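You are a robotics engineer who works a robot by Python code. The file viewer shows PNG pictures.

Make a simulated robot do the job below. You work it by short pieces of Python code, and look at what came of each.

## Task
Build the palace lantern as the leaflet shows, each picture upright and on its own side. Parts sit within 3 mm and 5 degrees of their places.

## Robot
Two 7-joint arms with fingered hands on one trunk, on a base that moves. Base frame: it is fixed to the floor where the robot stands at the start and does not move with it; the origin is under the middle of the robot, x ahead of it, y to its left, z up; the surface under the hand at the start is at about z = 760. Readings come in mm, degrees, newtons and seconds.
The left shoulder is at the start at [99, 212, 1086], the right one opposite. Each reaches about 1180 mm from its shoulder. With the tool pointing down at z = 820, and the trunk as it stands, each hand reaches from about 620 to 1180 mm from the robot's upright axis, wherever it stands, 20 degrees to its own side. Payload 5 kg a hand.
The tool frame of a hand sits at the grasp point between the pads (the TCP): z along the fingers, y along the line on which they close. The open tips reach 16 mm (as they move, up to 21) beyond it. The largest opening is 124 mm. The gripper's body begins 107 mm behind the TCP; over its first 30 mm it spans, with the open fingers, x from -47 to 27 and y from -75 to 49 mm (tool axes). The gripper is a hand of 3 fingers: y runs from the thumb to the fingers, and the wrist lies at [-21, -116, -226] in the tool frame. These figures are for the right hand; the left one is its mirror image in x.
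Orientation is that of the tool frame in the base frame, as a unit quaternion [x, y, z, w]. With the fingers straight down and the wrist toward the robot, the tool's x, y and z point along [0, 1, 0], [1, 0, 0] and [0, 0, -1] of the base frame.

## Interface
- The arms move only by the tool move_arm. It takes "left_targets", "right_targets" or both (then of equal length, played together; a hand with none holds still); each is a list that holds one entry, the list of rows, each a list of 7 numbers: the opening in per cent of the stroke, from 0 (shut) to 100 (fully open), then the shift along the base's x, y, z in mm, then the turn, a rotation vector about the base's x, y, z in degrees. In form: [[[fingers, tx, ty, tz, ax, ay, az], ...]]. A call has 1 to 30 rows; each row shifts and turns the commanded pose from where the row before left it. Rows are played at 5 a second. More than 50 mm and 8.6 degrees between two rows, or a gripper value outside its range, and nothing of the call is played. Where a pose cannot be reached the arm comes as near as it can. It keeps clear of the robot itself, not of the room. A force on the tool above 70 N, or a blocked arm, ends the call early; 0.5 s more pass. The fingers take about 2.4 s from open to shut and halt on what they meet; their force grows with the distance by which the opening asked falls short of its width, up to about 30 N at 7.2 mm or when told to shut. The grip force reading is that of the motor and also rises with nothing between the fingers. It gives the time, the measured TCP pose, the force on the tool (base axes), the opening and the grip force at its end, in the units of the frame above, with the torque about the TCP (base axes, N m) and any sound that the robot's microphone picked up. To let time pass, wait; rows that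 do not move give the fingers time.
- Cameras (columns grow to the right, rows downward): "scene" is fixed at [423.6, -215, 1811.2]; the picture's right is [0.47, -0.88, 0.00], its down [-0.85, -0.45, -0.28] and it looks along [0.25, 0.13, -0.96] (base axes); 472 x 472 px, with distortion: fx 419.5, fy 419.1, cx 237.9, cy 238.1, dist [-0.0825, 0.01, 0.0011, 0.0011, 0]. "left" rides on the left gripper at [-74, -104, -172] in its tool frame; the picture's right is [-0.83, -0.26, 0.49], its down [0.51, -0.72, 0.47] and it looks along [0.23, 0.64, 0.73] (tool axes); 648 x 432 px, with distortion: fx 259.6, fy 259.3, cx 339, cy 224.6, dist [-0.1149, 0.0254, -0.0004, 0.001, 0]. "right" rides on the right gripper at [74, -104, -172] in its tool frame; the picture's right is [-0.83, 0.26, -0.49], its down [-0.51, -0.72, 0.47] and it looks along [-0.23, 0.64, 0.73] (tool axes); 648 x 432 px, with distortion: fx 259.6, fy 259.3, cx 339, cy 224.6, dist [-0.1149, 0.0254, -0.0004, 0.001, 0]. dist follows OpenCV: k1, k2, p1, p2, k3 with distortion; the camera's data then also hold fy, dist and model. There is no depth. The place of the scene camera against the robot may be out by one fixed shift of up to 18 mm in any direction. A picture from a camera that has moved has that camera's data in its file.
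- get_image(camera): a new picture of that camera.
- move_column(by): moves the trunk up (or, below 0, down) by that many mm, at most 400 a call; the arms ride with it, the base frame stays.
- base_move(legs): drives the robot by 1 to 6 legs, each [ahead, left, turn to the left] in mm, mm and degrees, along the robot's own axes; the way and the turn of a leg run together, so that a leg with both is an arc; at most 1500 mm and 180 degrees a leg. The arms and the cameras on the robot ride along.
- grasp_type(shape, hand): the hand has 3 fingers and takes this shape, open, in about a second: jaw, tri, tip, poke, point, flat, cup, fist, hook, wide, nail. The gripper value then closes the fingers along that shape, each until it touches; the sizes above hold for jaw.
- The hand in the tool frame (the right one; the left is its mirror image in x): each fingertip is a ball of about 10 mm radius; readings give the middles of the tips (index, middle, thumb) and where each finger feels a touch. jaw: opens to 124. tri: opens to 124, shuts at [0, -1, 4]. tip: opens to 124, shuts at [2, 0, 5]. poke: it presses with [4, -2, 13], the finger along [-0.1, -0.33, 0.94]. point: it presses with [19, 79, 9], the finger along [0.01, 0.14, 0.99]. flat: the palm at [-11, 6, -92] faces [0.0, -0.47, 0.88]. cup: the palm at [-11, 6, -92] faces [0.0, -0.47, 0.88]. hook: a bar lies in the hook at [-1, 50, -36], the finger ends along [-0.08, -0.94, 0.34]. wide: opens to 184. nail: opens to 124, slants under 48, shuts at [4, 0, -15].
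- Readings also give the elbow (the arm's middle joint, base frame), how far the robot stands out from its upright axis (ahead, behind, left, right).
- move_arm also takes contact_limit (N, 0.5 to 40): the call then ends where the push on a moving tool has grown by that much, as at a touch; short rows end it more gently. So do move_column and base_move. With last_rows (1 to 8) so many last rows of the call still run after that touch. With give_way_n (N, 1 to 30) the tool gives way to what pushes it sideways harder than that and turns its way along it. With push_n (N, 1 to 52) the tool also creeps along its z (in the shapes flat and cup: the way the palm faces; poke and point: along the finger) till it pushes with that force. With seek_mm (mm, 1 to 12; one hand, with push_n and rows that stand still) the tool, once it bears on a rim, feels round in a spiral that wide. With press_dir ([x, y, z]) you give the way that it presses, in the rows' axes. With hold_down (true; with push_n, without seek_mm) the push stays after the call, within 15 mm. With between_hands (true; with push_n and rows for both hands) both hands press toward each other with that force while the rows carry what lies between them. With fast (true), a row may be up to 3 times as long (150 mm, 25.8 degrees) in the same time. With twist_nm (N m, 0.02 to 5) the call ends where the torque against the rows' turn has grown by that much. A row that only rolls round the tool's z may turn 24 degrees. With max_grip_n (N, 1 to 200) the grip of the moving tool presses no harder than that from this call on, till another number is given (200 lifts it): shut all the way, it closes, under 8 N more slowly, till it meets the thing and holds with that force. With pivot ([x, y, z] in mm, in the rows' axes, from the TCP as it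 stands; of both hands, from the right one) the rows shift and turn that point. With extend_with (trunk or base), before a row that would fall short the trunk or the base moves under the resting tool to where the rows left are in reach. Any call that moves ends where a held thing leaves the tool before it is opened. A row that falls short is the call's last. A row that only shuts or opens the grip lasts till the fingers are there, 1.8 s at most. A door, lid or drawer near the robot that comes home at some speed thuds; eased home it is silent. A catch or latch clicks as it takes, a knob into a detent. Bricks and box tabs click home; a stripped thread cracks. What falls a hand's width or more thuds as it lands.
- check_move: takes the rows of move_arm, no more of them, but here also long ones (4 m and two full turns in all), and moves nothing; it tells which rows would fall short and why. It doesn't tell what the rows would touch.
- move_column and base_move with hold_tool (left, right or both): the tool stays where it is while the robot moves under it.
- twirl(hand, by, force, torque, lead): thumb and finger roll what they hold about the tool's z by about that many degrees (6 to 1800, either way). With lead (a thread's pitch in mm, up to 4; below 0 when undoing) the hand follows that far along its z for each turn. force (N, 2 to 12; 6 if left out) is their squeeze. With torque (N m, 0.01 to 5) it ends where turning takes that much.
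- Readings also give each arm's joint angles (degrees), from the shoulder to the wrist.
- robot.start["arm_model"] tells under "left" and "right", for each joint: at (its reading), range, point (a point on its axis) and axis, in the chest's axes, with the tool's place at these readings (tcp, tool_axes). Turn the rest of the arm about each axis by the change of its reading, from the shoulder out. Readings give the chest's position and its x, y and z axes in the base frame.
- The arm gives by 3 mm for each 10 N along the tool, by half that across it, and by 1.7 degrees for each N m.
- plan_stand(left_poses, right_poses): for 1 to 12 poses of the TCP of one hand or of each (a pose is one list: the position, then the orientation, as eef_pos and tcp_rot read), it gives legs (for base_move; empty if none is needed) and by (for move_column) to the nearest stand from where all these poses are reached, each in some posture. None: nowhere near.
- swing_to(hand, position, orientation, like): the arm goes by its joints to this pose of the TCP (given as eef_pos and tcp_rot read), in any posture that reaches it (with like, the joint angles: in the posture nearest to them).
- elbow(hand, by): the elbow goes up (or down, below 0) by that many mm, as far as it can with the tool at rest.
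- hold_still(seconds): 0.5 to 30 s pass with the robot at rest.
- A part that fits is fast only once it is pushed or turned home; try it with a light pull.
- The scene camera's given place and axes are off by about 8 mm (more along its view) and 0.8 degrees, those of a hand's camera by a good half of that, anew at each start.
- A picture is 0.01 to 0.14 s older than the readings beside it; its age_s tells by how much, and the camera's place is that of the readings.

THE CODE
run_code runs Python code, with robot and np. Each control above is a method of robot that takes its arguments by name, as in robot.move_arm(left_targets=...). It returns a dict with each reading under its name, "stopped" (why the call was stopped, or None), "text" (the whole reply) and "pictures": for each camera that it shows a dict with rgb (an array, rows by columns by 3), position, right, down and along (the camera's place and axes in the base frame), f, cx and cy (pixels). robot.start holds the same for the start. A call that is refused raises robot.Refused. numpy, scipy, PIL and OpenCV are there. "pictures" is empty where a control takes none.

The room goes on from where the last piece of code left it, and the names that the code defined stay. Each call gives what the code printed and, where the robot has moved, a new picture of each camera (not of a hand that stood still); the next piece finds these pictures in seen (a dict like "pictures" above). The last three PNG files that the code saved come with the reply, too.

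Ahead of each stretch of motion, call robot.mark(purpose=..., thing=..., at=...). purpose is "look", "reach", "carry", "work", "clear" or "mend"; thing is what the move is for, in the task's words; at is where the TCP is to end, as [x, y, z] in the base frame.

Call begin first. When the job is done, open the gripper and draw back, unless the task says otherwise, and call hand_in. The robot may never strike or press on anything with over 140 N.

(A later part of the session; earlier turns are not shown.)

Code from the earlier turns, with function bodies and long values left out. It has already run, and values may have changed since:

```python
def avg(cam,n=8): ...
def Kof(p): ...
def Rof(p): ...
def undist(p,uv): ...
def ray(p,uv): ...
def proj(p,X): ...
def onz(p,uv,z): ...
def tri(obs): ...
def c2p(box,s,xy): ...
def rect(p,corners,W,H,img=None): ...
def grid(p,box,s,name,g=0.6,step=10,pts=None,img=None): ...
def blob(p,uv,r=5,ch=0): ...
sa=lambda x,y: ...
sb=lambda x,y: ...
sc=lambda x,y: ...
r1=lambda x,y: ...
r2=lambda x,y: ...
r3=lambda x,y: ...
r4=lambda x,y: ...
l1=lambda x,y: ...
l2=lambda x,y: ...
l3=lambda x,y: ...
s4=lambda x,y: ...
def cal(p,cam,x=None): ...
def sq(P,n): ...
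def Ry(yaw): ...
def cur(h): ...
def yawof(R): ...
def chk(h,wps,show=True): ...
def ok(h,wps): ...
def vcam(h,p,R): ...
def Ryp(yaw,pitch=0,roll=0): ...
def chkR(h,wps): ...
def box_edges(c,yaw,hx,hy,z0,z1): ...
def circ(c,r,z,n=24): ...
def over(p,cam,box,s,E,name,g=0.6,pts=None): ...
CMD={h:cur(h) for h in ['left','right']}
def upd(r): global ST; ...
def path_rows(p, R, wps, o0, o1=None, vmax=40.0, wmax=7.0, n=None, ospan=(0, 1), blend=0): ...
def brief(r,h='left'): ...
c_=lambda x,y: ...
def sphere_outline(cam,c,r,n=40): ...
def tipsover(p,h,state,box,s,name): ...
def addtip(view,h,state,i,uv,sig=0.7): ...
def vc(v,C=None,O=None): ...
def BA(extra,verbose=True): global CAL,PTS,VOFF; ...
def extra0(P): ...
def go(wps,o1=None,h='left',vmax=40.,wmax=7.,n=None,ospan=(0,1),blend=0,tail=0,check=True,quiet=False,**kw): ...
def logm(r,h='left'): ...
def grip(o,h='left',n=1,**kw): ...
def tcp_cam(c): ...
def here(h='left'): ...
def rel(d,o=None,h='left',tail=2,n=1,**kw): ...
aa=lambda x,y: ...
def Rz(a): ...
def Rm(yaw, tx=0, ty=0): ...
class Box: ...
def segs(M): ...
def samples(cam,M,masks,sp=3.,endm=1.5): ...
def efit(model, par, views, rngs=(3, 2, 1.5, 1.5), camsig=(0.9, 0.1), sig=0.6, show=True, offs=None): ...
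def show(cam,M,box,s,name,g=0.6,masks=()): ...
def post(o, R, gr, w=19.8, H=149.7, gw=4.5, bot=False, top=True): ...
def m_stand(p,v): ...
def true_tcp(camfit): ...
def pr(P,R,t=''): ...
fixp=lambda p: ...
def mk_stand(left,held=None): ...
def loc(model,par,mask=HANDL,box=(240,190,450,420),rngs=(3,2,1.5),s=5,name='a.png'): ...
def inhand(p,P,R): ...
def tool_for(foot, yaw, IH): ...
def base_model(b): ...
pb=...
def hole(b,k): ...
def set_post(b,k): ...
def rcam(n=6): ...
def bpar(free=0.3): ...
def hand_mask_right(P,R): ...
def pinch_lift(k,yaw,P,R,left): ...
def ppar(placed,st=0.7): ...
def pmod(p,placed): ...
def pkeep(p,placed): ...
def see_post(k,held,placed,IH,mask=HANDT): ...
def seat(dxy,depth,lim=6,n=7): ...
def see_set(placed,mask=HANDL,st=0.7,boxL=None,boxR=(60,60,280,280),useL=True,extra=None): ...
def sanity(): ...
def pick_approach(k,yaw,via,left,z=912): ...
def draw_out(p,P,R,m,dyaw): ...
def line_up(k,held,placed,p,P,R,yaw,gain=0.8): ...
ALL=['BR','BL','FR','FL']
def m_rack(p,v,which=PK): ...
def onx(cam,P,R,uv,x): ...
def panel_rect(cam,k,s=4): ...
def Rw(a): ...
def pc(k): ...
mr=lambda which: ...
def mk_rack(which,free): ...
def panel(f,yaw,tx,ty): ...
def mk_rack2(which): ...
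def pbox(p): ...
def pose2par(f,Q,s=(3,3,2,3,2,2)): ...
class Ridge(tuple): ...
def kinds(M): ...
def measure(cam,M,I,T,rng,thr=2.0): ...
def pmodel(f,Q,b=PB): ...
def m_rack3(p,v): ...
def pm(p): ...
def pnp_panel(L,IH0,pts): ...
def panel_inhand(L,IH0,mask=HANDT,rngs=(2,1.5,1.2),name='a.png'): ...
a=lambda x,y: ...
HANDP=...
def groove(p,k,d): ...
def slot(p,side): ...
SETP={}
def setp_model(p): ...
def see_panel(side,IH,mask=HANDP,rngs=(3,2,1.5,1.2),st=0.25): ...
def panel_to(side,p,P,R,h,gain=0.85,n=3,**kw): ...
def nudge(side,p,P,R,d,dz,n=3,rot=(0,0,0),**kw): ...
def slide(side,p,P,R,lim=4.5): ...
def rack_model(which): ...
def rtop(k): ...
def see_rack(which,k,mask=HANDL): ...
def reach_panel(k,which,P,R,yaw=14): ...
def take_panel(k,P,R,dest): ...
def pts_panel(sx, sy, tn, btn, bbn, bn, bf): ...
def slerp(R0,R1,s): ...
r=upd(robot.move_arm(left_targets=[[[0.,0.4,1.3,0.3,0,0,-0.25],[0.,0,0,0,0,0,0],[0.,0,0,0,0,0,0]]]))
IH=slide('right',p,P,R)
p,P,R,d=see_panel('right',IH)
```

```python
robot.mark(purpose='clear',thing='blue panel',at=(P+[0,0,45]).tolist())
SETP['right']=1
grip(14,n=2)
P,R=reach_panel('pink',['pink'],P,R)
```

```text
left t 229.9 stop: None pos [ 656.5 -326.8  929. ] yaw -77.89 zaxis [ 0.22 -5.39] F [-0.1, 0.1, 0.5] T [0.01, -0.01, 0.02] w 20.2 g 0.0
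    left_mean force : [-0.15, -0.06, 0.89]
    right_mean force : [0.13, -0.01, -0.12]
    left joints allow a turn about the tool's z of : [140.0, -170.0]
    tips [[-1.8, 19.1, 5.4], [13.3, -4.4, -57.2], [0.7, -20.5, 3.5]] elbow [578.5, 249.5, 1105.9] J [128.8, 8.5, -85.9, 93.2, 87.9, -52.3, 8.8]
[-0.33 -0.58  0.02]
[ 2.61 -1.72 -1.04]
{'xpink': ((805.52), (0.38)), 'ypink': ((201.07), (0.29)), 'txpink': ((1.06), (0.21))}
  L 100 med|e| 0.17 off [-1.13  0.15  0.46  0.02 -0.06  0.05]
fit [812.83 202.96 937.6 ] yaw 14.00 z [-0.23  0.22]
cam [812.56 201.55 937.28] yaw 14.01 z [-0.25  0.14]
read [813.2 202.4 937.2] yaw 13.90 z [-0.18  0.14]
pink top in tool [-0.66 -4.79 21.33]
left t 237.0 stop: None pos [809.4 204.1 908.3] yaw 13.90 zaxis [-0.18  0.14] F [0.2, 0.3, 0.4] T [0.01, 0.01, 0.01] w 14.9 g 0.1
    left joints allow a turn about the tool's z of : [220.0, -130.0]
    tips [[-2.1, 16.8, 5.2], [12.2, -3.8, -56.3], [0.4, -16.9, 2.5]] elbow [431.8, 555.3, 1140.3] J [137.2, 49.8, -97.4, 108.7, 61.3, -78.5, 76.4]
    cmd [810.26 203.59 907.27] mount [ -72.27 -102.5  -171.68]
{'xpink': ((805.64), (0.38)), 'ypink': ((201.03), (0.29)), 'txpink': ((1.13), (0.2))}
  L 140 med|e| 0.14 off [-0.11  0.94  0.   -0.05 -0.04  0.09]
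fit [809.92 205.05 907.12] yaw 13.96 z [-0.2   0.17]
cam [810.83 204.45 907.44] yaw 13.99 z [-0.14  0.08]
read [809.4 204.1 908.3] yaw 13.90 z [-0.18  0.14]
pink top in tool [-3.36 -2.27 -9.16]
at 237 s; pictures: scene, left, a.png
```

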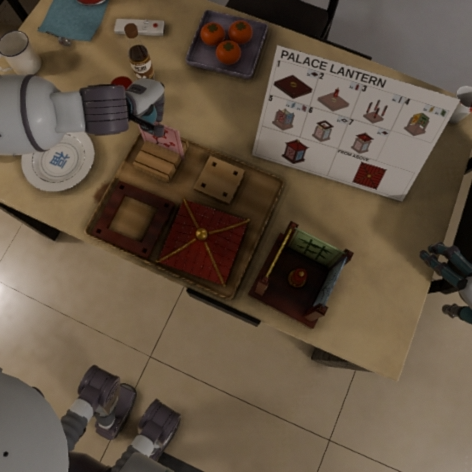

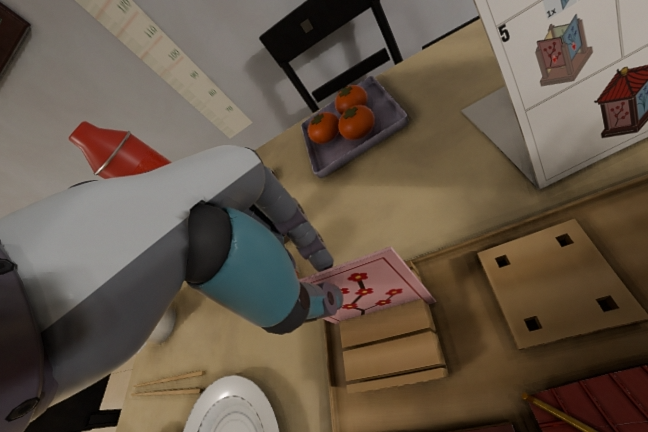

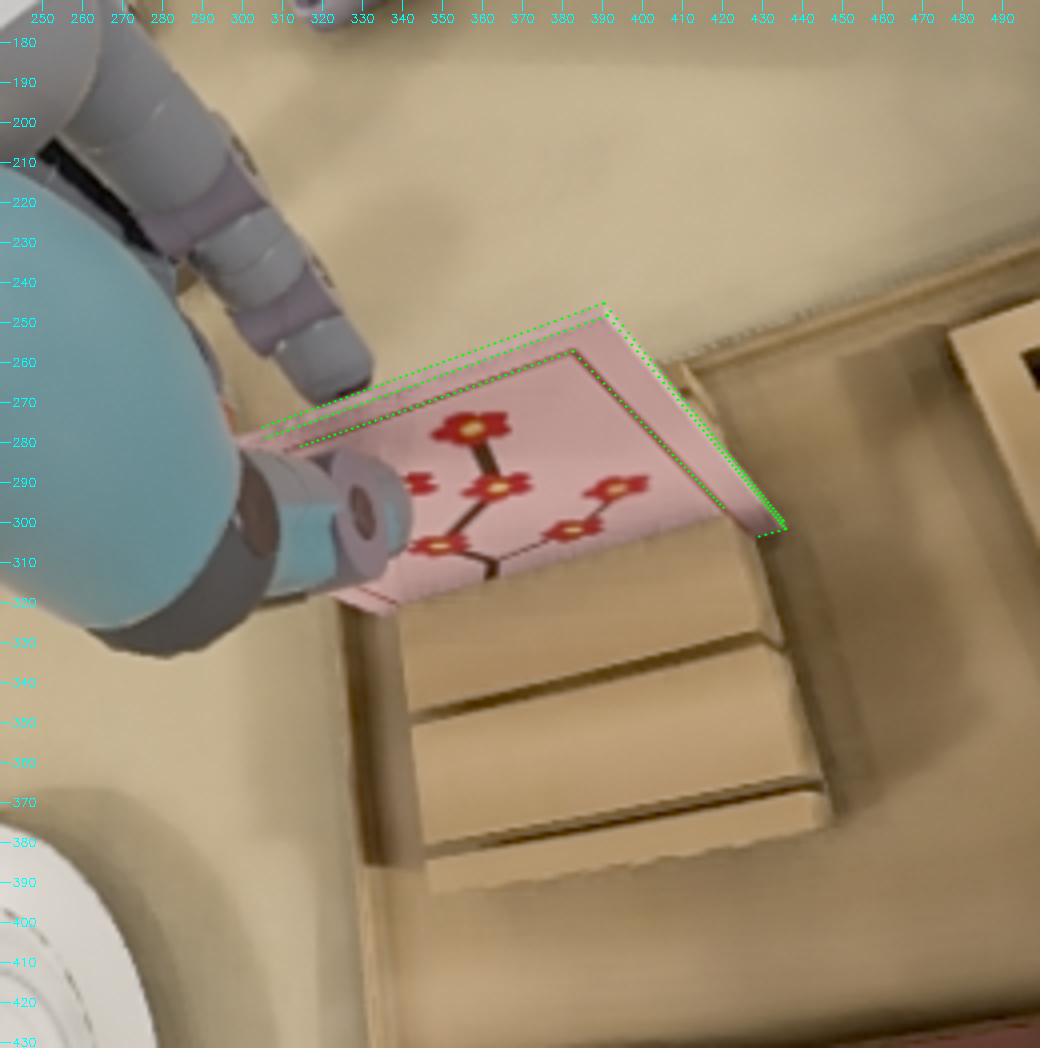

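```python
LPK=avg('left',8)
IH0=take_panel('pink',P,R,[586,-262,930.7])
L=avg('left',8); LPK2=L
IH=panel_inhand(L,IH0,HANDP,rngs=(8,6,4,3,2,1.5))
pp={**pb,**{k:v[0] for k,v in ppar(ALL).items()}}
A,B,c,yw=slot(pp,'front'); print(A,B,c,yw)
yw=yw+180*np.round((0-yw)/180)
Pt,Rt=tool_for(c+[0,0,22],yw,IH); pr(Pt,Rt,'target')
P,R=here(); pr(P,R); print(CMD['left'][0])
wps=[(np.r_[P[:2]+0.25*(Pt-P)[:2],1122],slerp(R,Rt,0.25)),(Pt+[0,25,20],slerp(R,Rt,0.95)),(Pt,Rt)]
rows=path_rows(*CMD['left'],wps,0,0,32,7,None,(0,1),0.7); print(len(rows))
print(robot.check_move(left_targets=[rows])['text'])
rows+=[[0.,0,0,-30,0,0,0]]*6
print(robot.check_move(left_targets=[rows])['text'])
```

```text
left t 238.7 stop: None pos [809.1 203.9 908.3] yaw 13.90 zaxis [-0.18  0.14] F [-0.1, 0.4, 0.0] T [0.01, 0.02, 0.02] w 0.6 g 14.0
    left_mean force : [-0.01, 0.06, 0.26]
    left_touch : [[-2.1, 0.0, 4.7], None, [-2.0, -1.4, 2.6]]
    right_mean force : [-0.18, 0.09, 0.03]
    left joints allow a turn about the tool's z of : [220.0, -130.0]
    tips [[-4.3, 6.5, 4.6], [13.2, -4.4, -65.9], [0.4, -9.8, 3.3]] elbow [429.6, 553.5, 1139.3] J [137.2, 49.9, -97.4, 108.8, 61.2, -78.6, 76.4]
left t 240.9 stop: None pos [808.1 203.8 948.7] yaw 14.95 zaxis [-0.11  0.23] F [0.4, 0.0, -0.5] T [-0.02, -0.03, 0.01] w 0.8 g 14.3
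    left_touch : [[-1.6, 0.3, 4.8], None, [-1.5, -2.3, 2.9]]
    left joints allow a turn about the tool's z of : [220.0, -130.0]
    tips [[-4.3, 6.5, 4.6], [12.3, -2.1, -70.4], [0.4, -9.8, 3.3]] elbow [429.7, 549.3, 1159.1] J [139.9, 49.3, -95.9, 108.0, 64.2, -81.4, 75.5]
    cmd [809.92 205.05 949.12] mount [ -72.5  -102.52 -173.93]
{'x': ((802.46), (0.2)), 'y': ((199.07), (0.28)), 'z': ((935.69), (0.84)), 'yaw': ((4.38), (0.14)), 'tx': ((2.14), (0.1)), 'ty': ((0.25), (0.11))}
  L 183 med|e| 0.18 off [-0. -0. -0.  0. -0.  0.]
foot in tool [ -3.14  -7.42 141.96] top in tool [-3.49 -2.49 -5.86] normal [-0.18  0.98  0.03] up [-0.    0.03 -1.  ]
[ 585.89 -319.64  939.95] [ 586.26 -205.39  939.97] [ 586.07 -262.51  939.96] -0.18310621943669503
target [ 588.08 -258.61 1104.08] yaw 10.46 z [1.9  0.21]
 [ 809.45  203.73 1077.64] yaw 15.02 z [-0.26  0.12]
[ 809.92  205.05 1079.12]
19
every row is in reach
left fingertips at the last pose, as now bent (base frame): [[594.0, -261.0, 1100.0], [580.0, -247.0, 1175.0], [577.0, -261.0, 1101.0]]
every row is in reach
left fingertips at the last pose, as now bent (base frame): [[594.0, -261.0, 920.0], [580.0, -247.0, 995.0], [577.0, -261.0, 921.0]]
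at 243 s; pictures: scene, left, a.png
```

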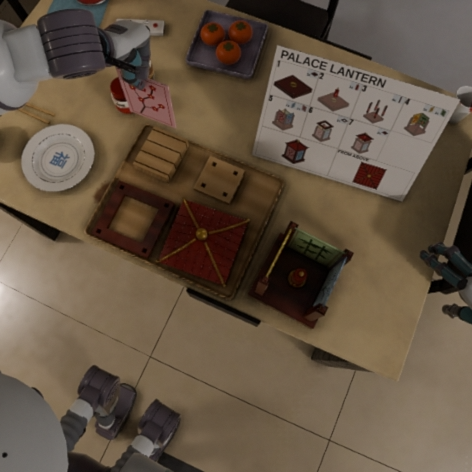

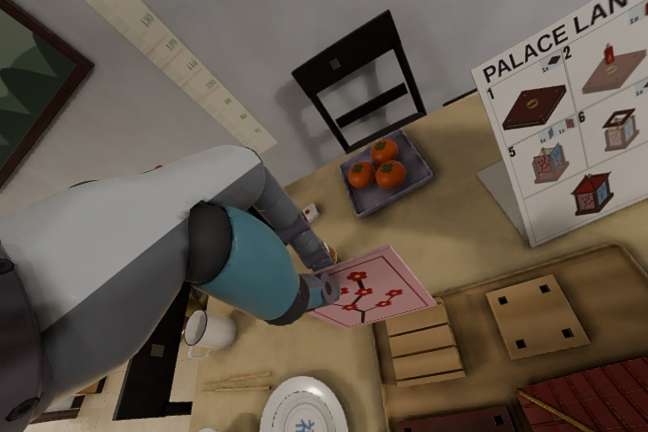

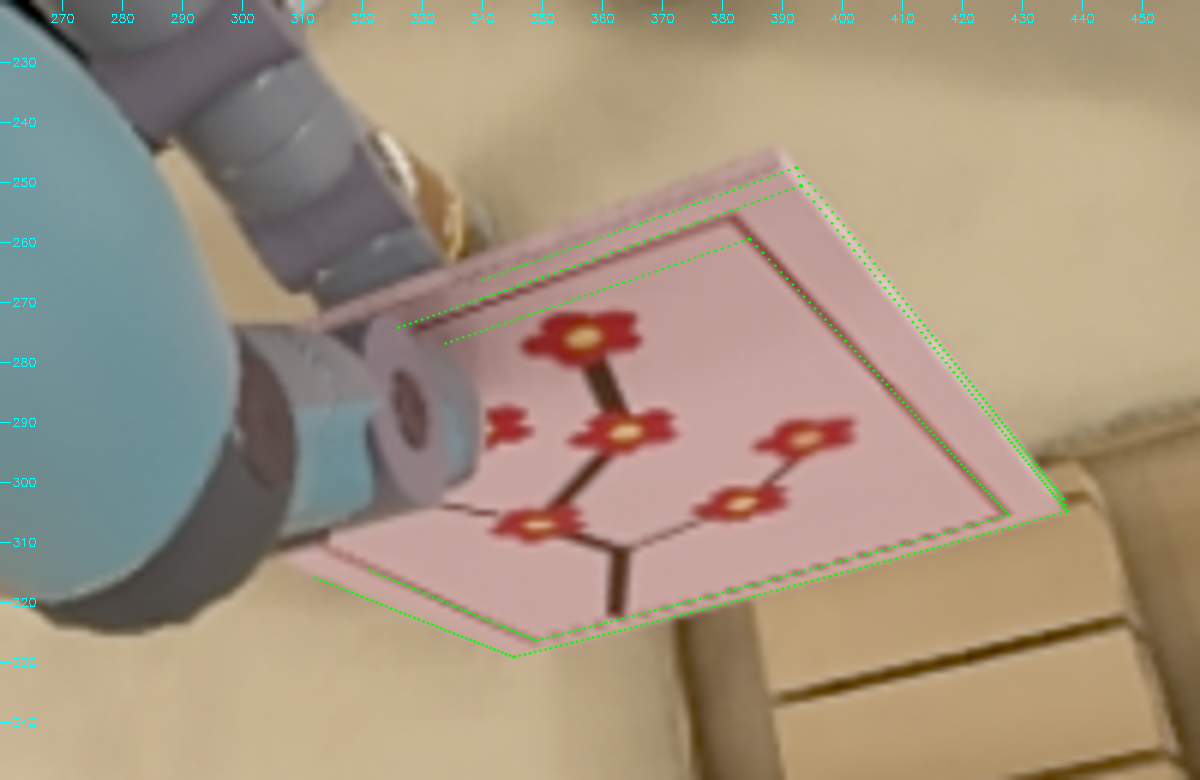

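```python
I1=pnp_panel(L,IH0,pts_panel(-1,-1,(780,165),(732,216),(1008,514),(1067,511),(514,657)))
IH=panel_inhand(L,I1,HANDP,rngs=(2,1.5,1.2))
```

```text
pnp [ 0.2 -0.6 -0.3  0.7  0.1 -0.1  0.4 -0.1 -0.6 -0.  -0.5 -0.2 -0.4 -0.1  0.8  0.2]
{'x': ((801.79), (0.18)), 'y': ((198.72), (0.26)), 'z': ((937.78), (0.75)), 'yaw': ((4.34), (0.13)), 'tx': ((3.34), (0.09)), 'ty': ((0.87), (0.1))}
  L 201 med|e| 0.10 off [-0. -0. -0.  0. -0.  0.]
foot in tool [ -3.3   -8.16 139.88] top in tool [-2.91  0.18 -7.78] normal [-0.19  0.98  0.05] up [ 0.    0.06 -1.  ]
at 243 s; pictures: a.png
```

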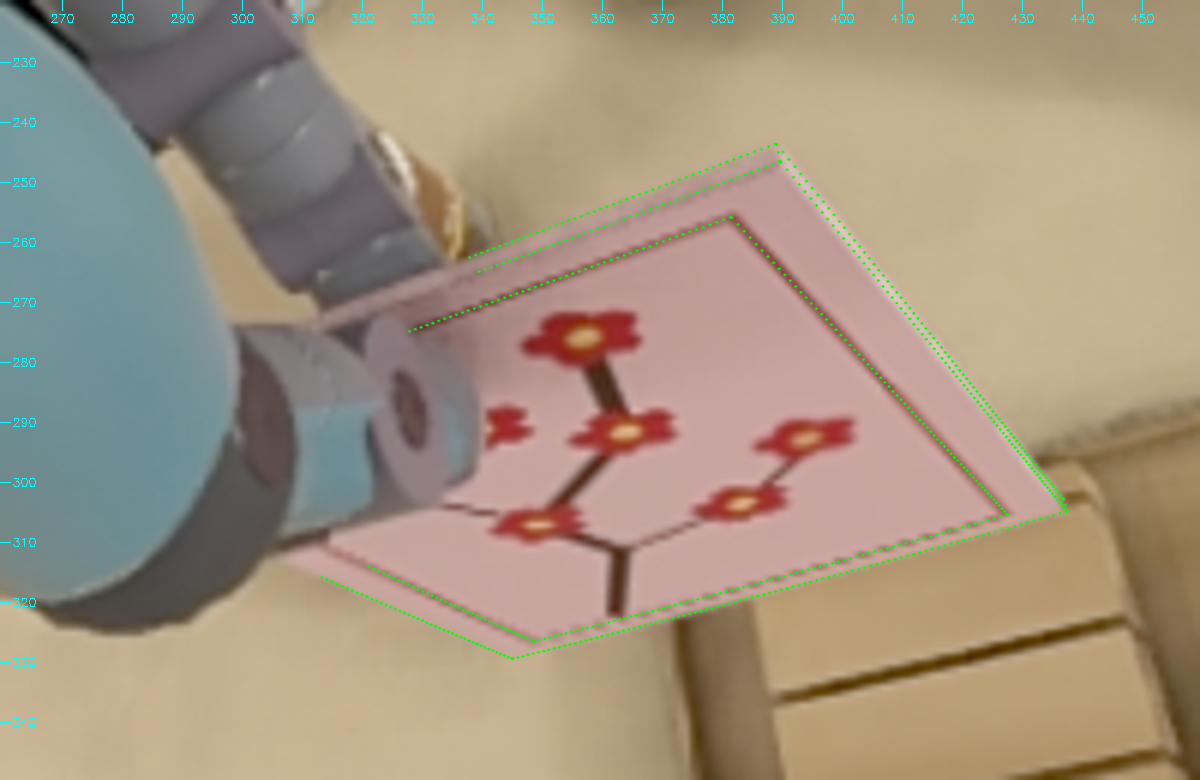

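```python
Pt,Rt=tool_for(c+[0,0,22],yw,IH); pr(Pt,Rt,'target')
wps=[(np.r_[P[:2]+0.25*(Pt-P)[:2],1122],slerp(R,Rt,0.25)),(Pt+[0,25,20],slerp(R,Rt,0.95)),(Pt,Rt)]
r=go(wps,vmax=32,wmax=5.5,blend=0.7,tail=1)
p,P,R,d=see_panel('front',IH)
```

```text
target [ 585.79 -259.59 1102.08] yaw 10.49 z [3.15 0.74]
left t 247.2 stop: None pos [ 582.9 -259.5 1102. ] yaw 10.23 zaxis [3.05 0.44] F [-0.2, 0.1, -0.3] T [0.03, -0.02, -0.03] w 0.2 g 14.2
    left_touch : [[-4.0, -0.5, 4.4], None, [-2.5, -3.3, 4.0]]
    left joints allow a turn about the tool's z of : [240.0, -80.0]
    tips [[-4.8, 7.3, 5.0], [12.3, -2.1, -70.4], [-1.6, -9.8, 2.9]] elbow [512.7, 177.8, 1322.8] J [156.4, 0.2, -86.3, 101.6, 82.5, -102.0, 108.8]
    cmd [ 585.79 -259.59 1102.08] mount [ -73.79 -103.6  -172.57]
{'x': ((577.73), (0.27)), 'y': ((-264.49), (0.28)), 'z': ((964.56), (0.81)), 'yaw': ((-0.97), (0.18)), 'tx': ((2.03), (0.11)), 'ty': ((-0.34), (0.1))}
  L 188 med|e| 0.20 off [ 0.  0.  0.  0.  0. -0.]
foot in tool [ -2.95 -14.14 137.27] top in tool [ -4.7   -1.02 -10.03] normal [-0.19  0.98  0.09] up [-0.01  0.09 -1.  ]
{'bx': 650.97, 'by': -263.21, 'byaw': -0.09, 'x': 575.31, 'y': -265.42, 'z': 957.95, 'yaw': -1.04, 'tx': 3.86, 'ty': 0.37} off [ 1.29  1.18  1.83 -0.09  0.01 -0.07] [-2.39  0.01  0.85  0.02  0.16  0.04]
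{'FR': {'x': 586.06, 'y': -327.66, 'yaw': -0.19, 'tx': -0.07, 'ty': -0.04}, 'FL': {'x': 586.48, 'y': -197.82, 'yaw': 0.14, 'tx': -0.06, 'ty': -0.21}}
fit [ 583.48 -260.44 1099.71] yaw 10.34 z [3.04 0.54]
read [ 582.9 -259.5 1102. ] yaw 10.23 z [3.05 0.44]
u [ 0.  1. -0.] n [-1.  0.  0.] groove floors apart 119.40 along -2.41 across A 11.63 B 9.97 height A 18.43 B 17.54
at 247 s; pictures: scene, left, a.png, b.png
```

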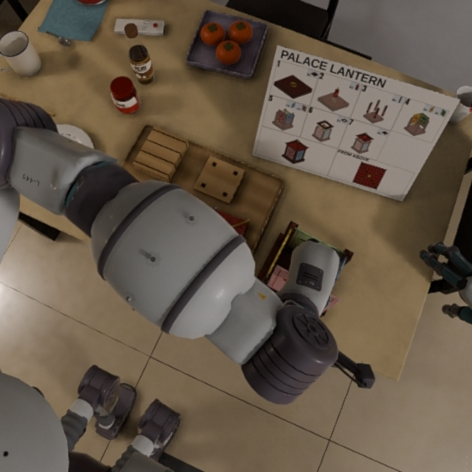

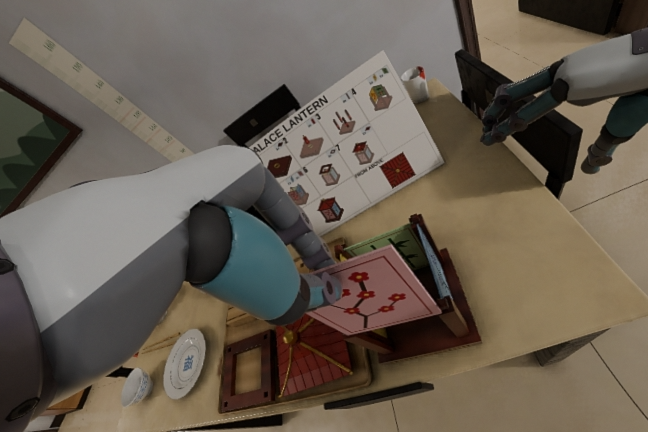

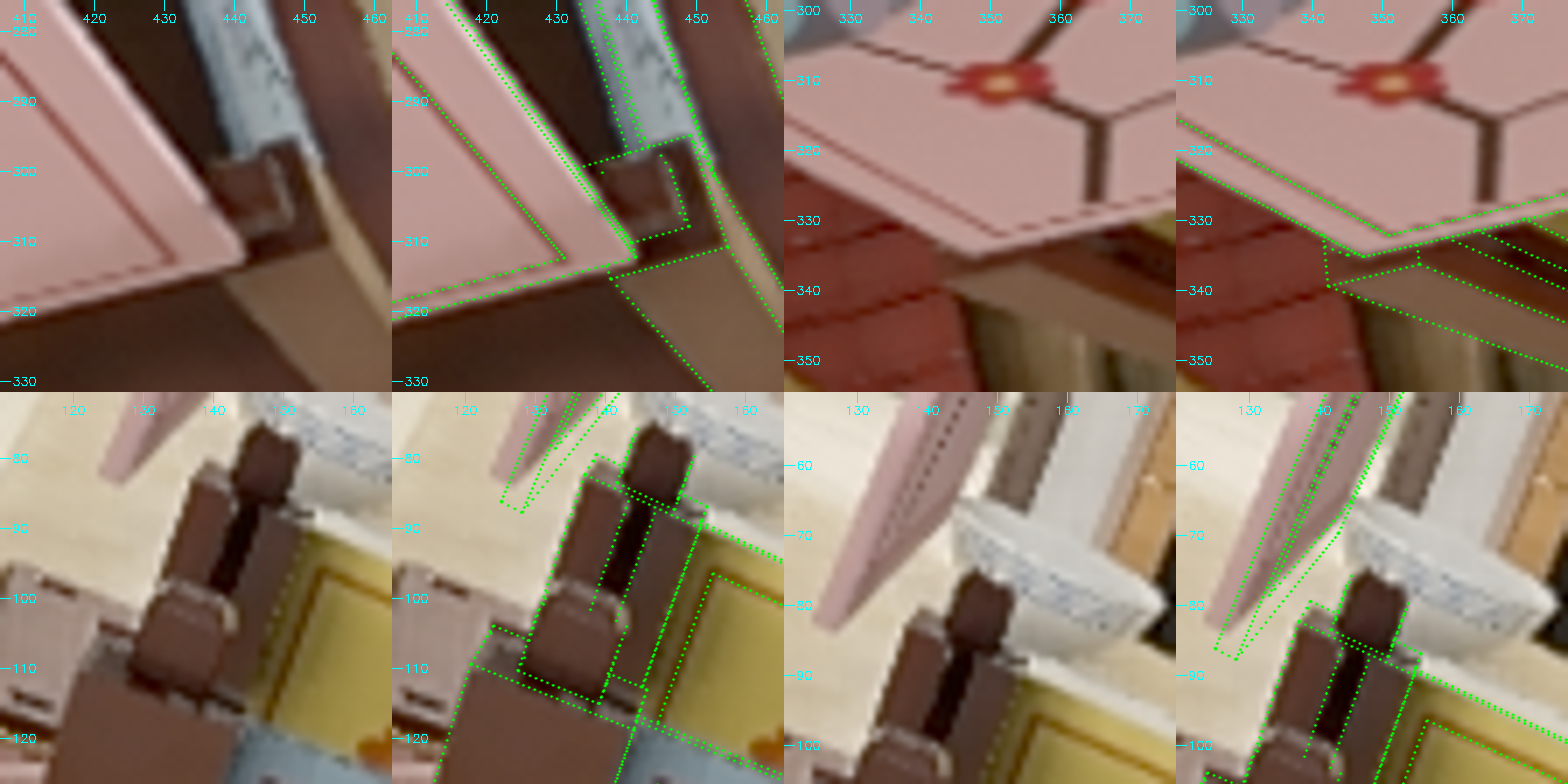

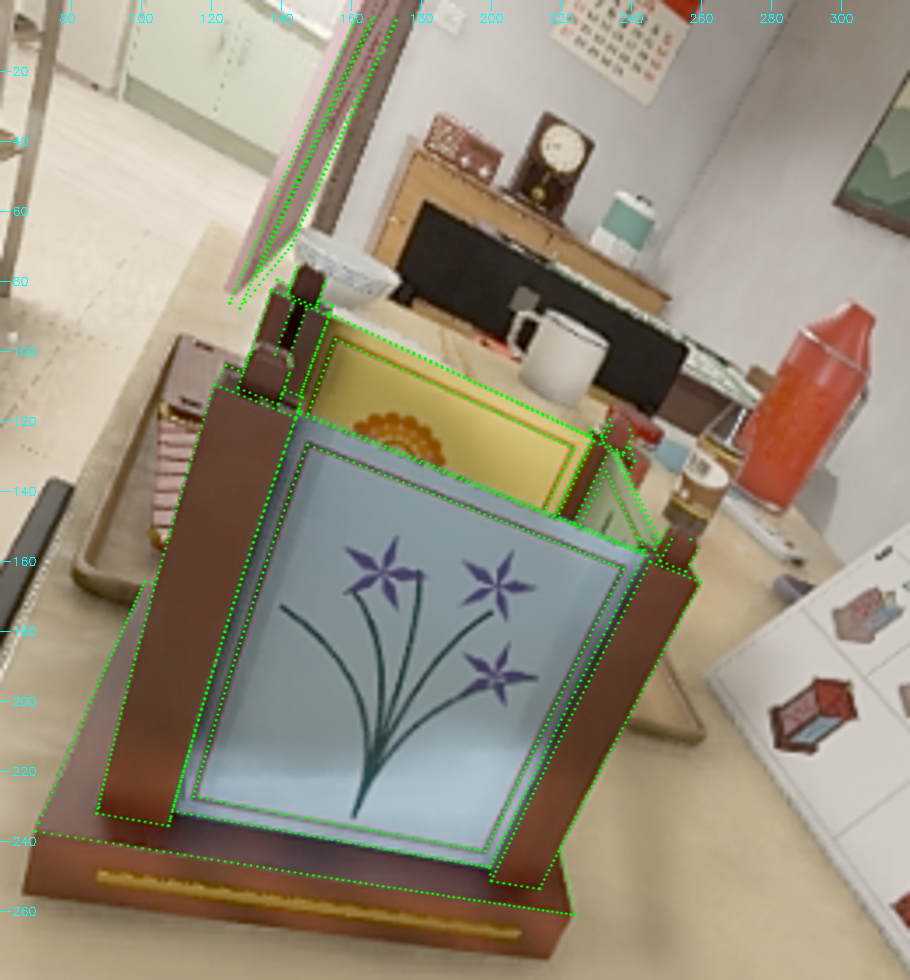

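```python
L=avg('left',10)
IH2=panel_inhand(L,inhand(p,P,R),HANDP,rngs=(3,2,1.5,1.2),name='c.png')
Rr=rcam(10); grid(cal(Rr,'right') if False else Rr,(110,0,190,120),8,'d.png')
```

```text
{'x': ((575.0), (0.19)), 'y': ((-265.93), (0.23)), 'z': ((962.38), (0.64)), 'yaw': ((-1.63), (0.13)), 'tx': ((3.73), (0.09)), 'ty': ((0.42), (0.09))}
  L 217 med|e| 0.10 off [ 0.  0.  0. -0.  0. -0.]
foot in tool [ -3.89 -17.19 139.29] top in tool [-4.5   0.57 -7.54] normal [-0.21  0.97  0.12] up [-0.    0.12 -0.99]
at 247 s; pictures: c.png, d.png
```

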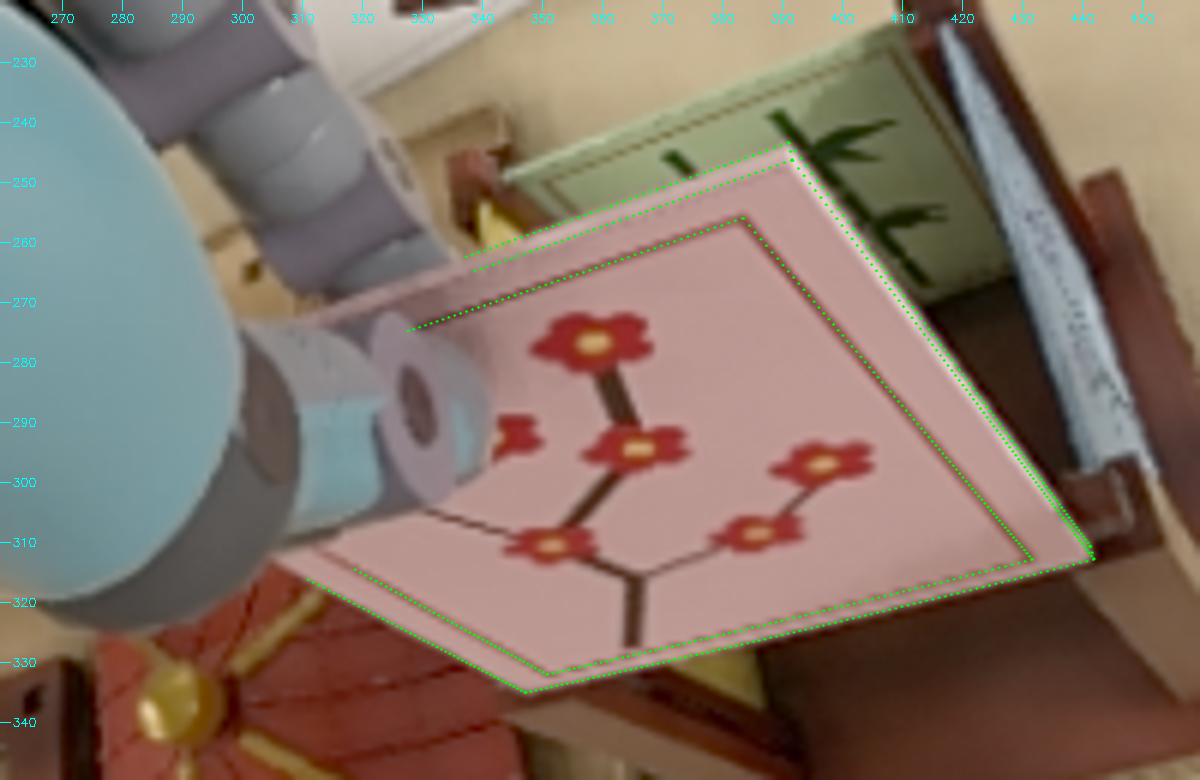

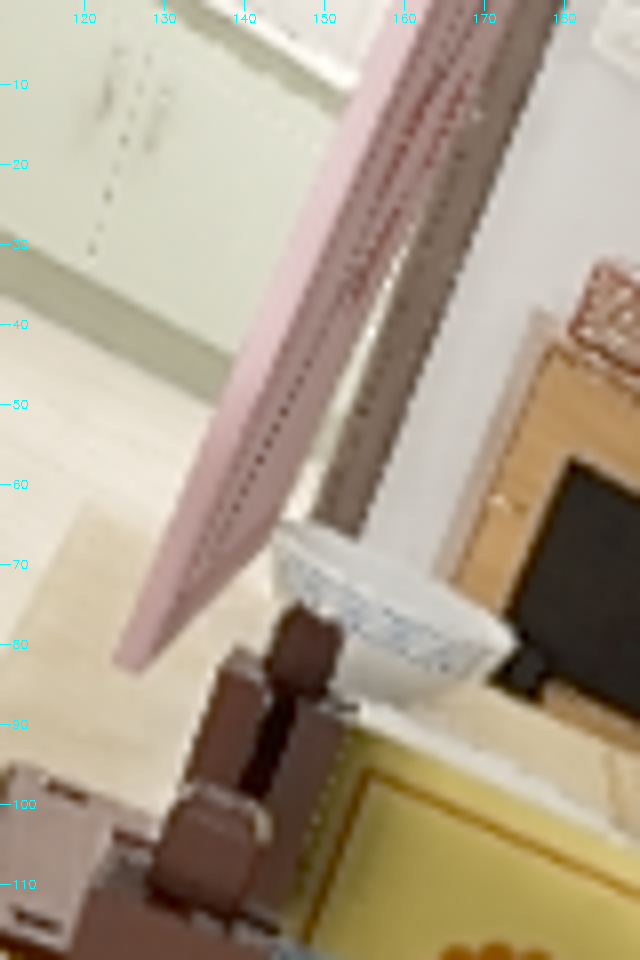

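```python
p,P,R,d=see_panel('front',IH2,rngs=(1.5,1.2,1.2))
```

```text
{'x': ((574.9), (0.19)), 'y': ((-266.03), (0.23)), 'z': ((962.76), (0.64)), 'yaw': ((-1.69), (0.13)), 'tx': ((3.68), (0.09)), 'ty': ((0.42), (0.09))}
  L 217 med|e| 0.10 off [ 0.  0.  0. -0.  0. -0.]
foot in tool [ -3.97 -17.29 138.9 ] top in tool [-4.55  0.37 -7.94] normal [-0.21  0.97  0.12] up [-0.    0.12 -0.99]
{'bx': 650.9, 'by': -263.26, 'byaw': -0.07, 'x': 574.13, 'y': -266.35, 'z': 960.73, 'yaw': -1.74, 'tx': 3.56, 'ty': 0.45} off [ 1.43  1.87  1.44  0.    0.   -0.05] [-2.03  0.11  1.16  0.03  0.07  0.05]
{'FR': {'x': 586.0, 'y': -327.61, 'yaw': -0.15, 'tx': -0.06, 'ty': -0.08}, 'FL': {'x': 586.42, 'y': -197.78, 'yaw': -0.53, 'tx': -0.05, 'ty': -0.28}}
fit [ 582.99 -260.51 1099.7 ] yaw 10.28 z [3.12 0.55]
read [ 582.9 -259.5 1102. ] yaw 10.23 z [3.05 0.44]
u [ 0.  1. -0.] n [-1.  0.  0.] groove floors apart 119.29 along -3.23 across A 13.51 B 10.30 height A 21.33 B 20.22
at 247 s; pictures: a.png, b.png
```

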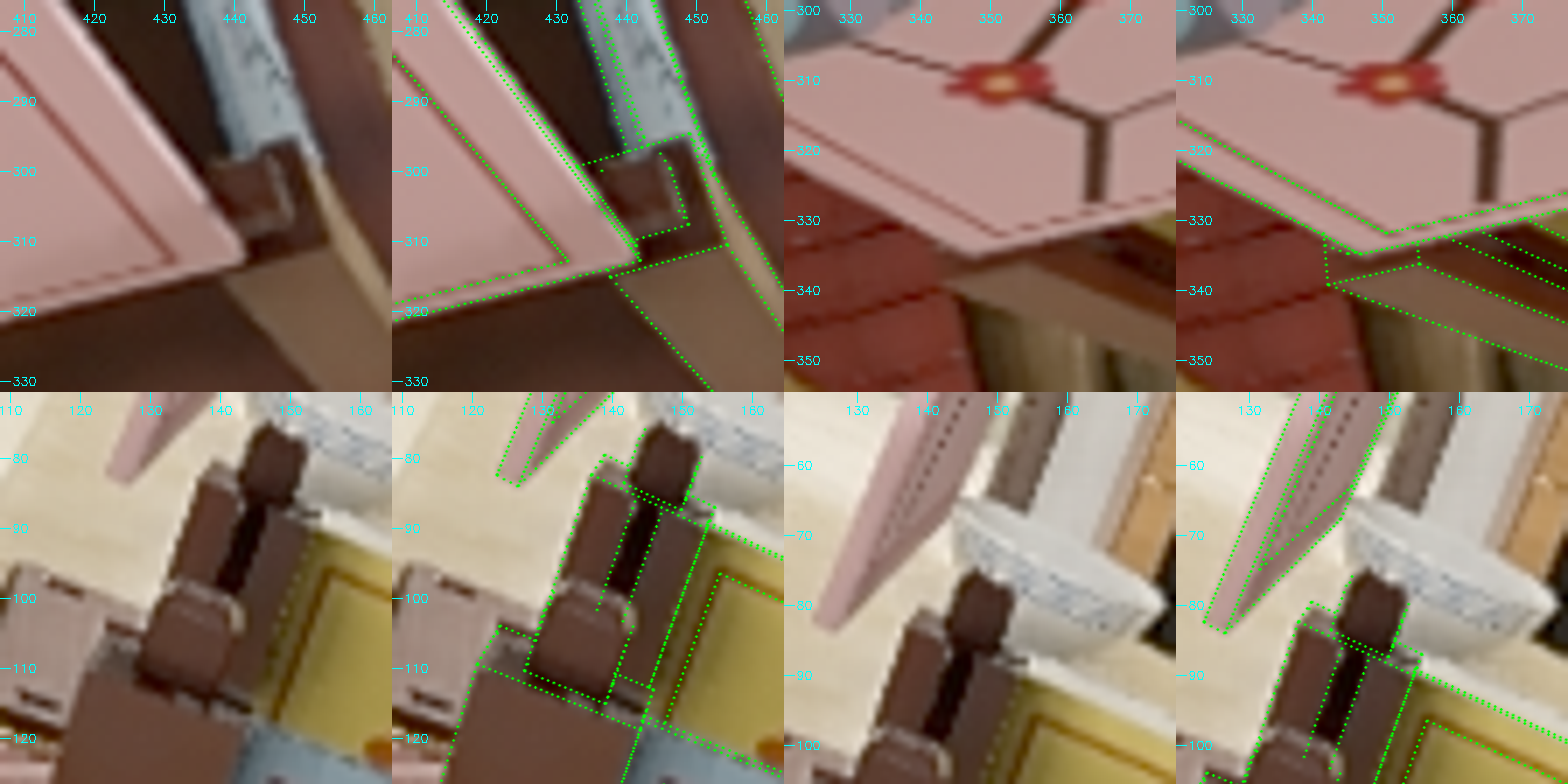

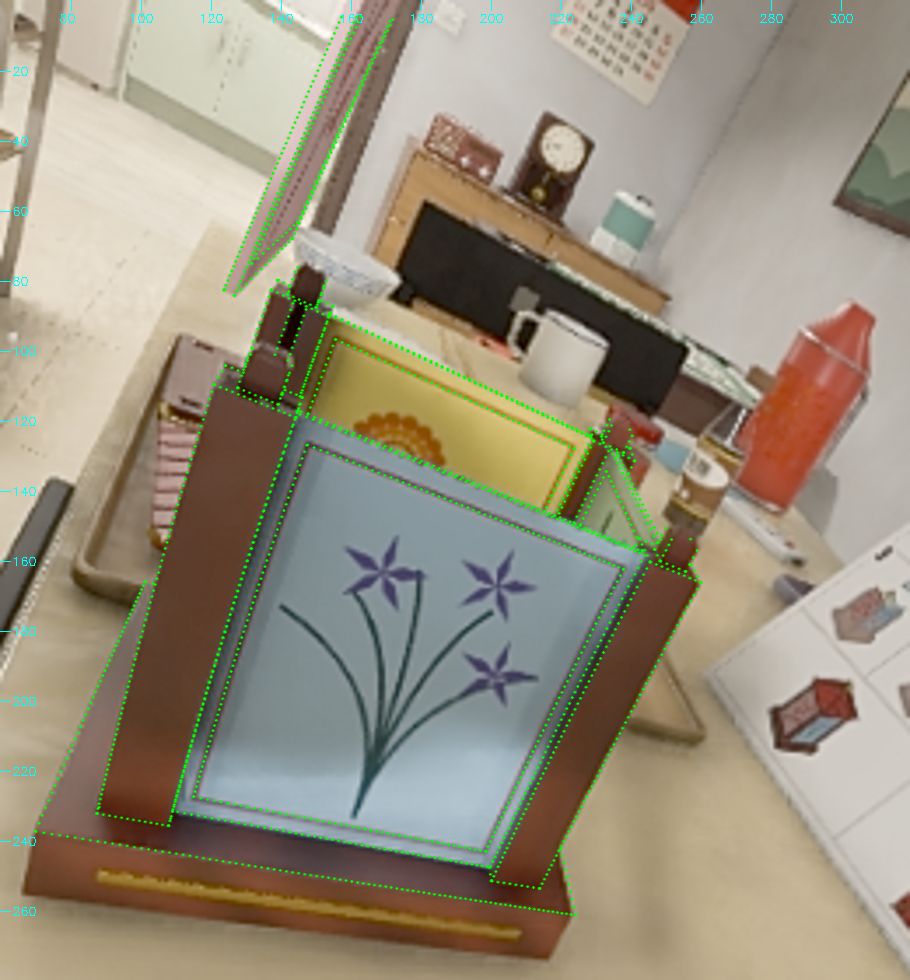

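```python
_sp=see_panel
def see_panel(side,IH,mask=HANDP,rngs=(2,1.5,1.2,1.2),st=0.25): return _sp(side,IH,mask,rngs,st)
p,P,R,d=panel_to('front',p,P,R,16,gain=0.97)
```

```text
move [ 3.03  2.03 -4.45] [ 0.48 -3.45  1.51]
stop None [-0.1, 0.1, -0.2] None
{'x': ((587.83), (0.22)), 'y': ((-262.6), (0.24)), 'z': ((957.58), (0.62)), 'yaw': ((0.09), (0.13)), 'tx': ((0.46), (0.09)), 'ty': ((-0.03), (0.09))}
  L 216 med|e| 0.09 off [-0. -0. -0.  0. -0.  0.]
foot in tool [ -4.08 -17.66 138.65] top in tool [-4.57  0.28 -8.15] normal [-0.21  0.97  0.12] up [-0.    0.12 -0.99]
{'bx': 650.84, 'by': -263.29, 'byaw': -0.05, 'x': 587.24, 'y': -262.3, 'z': 955.94, 'yaw': 0.13, 'tx': 0.35, 'ty': -0.05} off [ 0.96  1.75  1.12  0.02 -0.06 -0.02] [-2.1   0.34  1.5  -0.01  0.05  0.06]
{'FR': {'x': 585.91, 'y': -327.56, 'yaw': -0.5, 'tx': 0.03, 'ty': -0.13}, 'FL': {'x': 586.36, 'y': -197.69, 'yaw': -0.86, 'tx': -0.02, 'ty': -0.3}}
fit [ 588.14 -257.71 1095.28] yaw 12.05 z [6.42 1.32]
read [ 587.7 -256.4 1097.7] yaw 12.04 z [6.46 1.25]
u [ 0.  1. -0.] n [-1.  0.  0.] groove floors apart 119.43 along 0.88 across A -1.31 B -0.92 height A 15.90 B 16.06
at 248 s; pictures: scene, left, a.png, b.png
```

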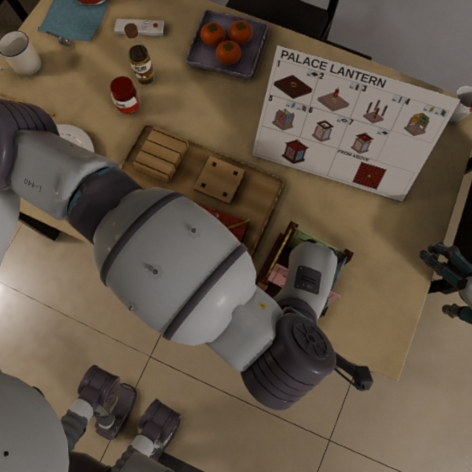

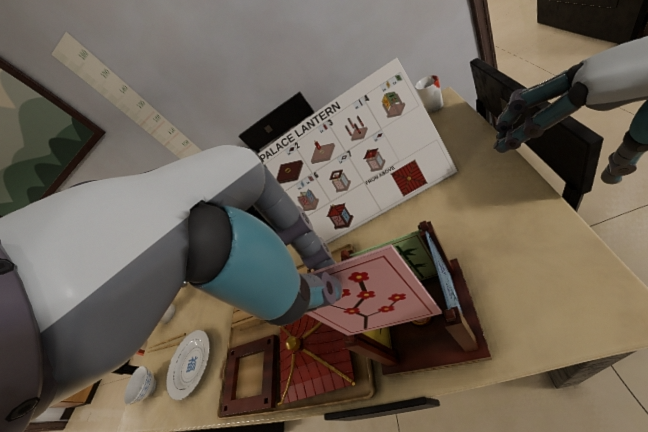

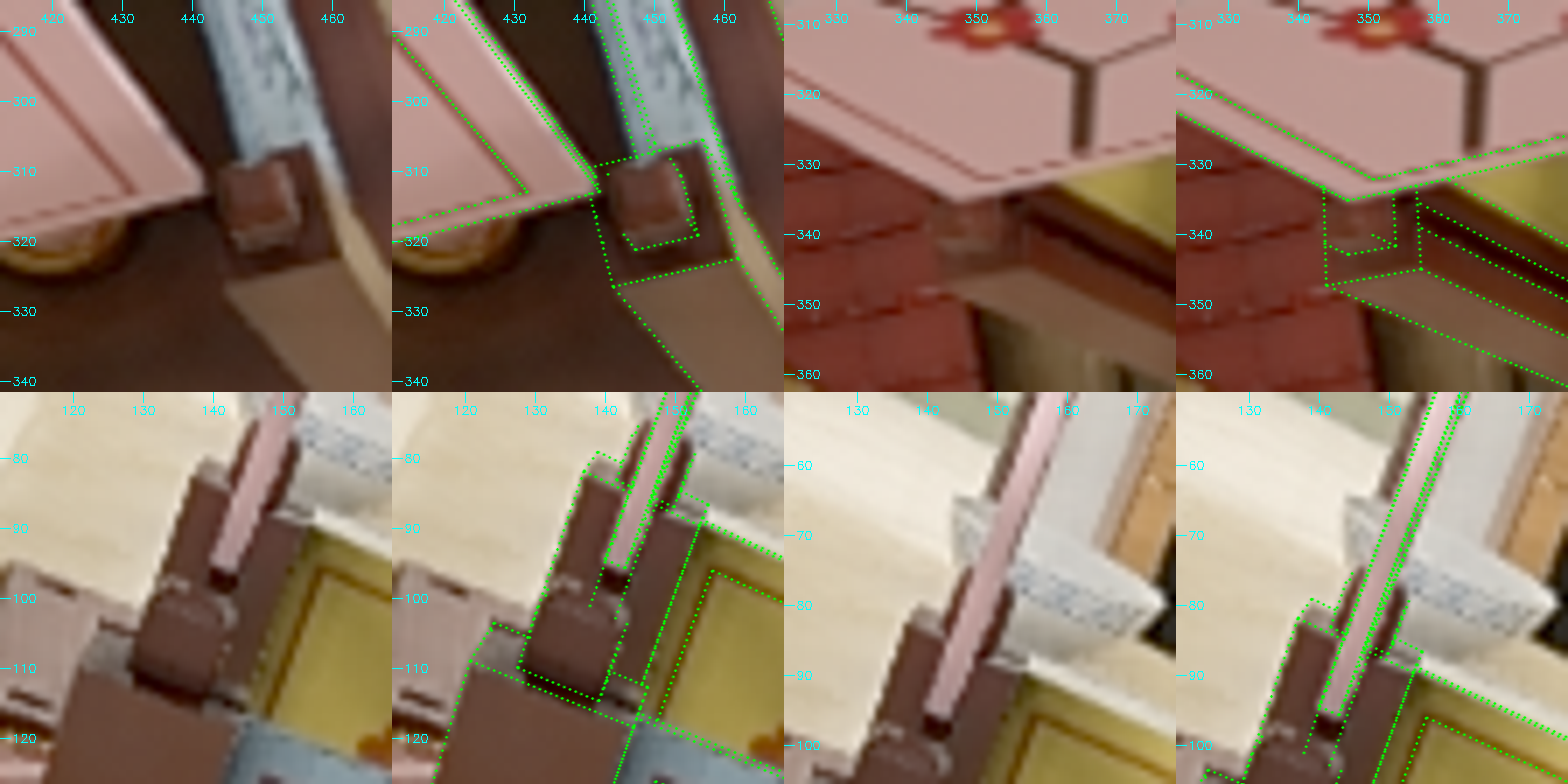

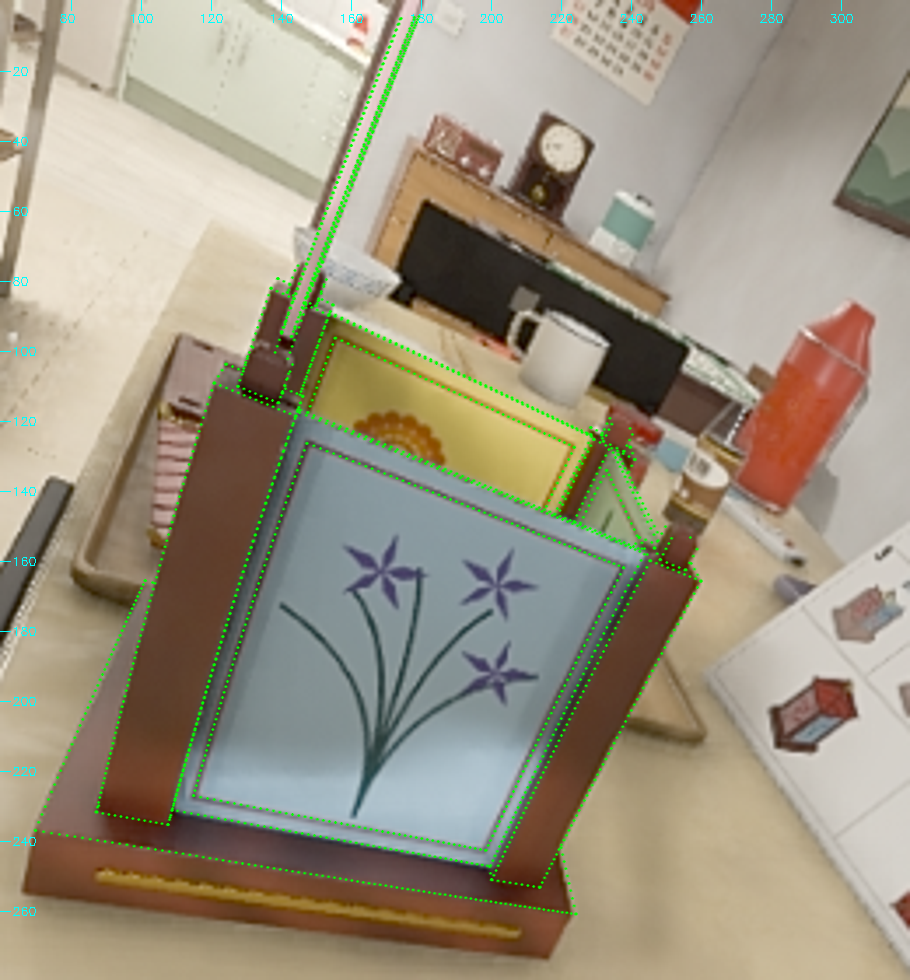

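```python
p,P,R,d=nudge('front',p,P,R,(-0.9,-0.8),-12,n=4,contact_limit=2.5)
```

```text
stop None [-0.2, -1.1, -0.3] None
{'x': ((586.47), (0.22)), 'y': ((-262.55), (0.24)), 'z': ((946.01), (0.63)), 'yaw': ((0.14), (0.13)), 'tx': ((0.48), (0.09)), 'ty': ((-0.16), (0.09))}
  L 216 med|e| 0.11 off [-0. -0. -0.  0. -0.  0.]
foot in tool [ -3.79 -17.63 138.64] top in tool [-4.64  0.3  -8.17] normal [-0.21  0.97  0.12] up [-0.01  0.12 -0.99]
{'bx': 650.77, 'by': -263.22, 'byaw': -0.06, 'x': 586.37, 'y': -262.93, 'z': 945.09, 'yaw': 0.06, 'tx': 0.33, 'ty': -0.16} off [ 1.07  1.02  1.04  0.04 -0.02 -0.02] [-2.06  0.61  1.3   0.01  0.05  0.08]
{'FR': {'x': 585.78, 'y': -327.52, 'yaw': -0.4, 'tx': 0.03, 'ty': -0.15}, 'FL': {'x': 586.33, 'y': -197.61, 'yaw': -0.43, 'tx': -0.03, 'ty': -0.35}}
fit [ 587.37 -258.45 1084.06] yaw 12.07 z [6.44 1.29]
read [ 586.4 -258.4 1087.1] yaw 12.04 z [6.46 1.25]
u [ 0.  1. -0.] n [-1.  0.  0.] groove floors apart 119.41 along 0.29 across A -0.53 B -0.12 height A 4.93 B 5.34
at 250 s; pictures: scene, left, a.png, b.png
```

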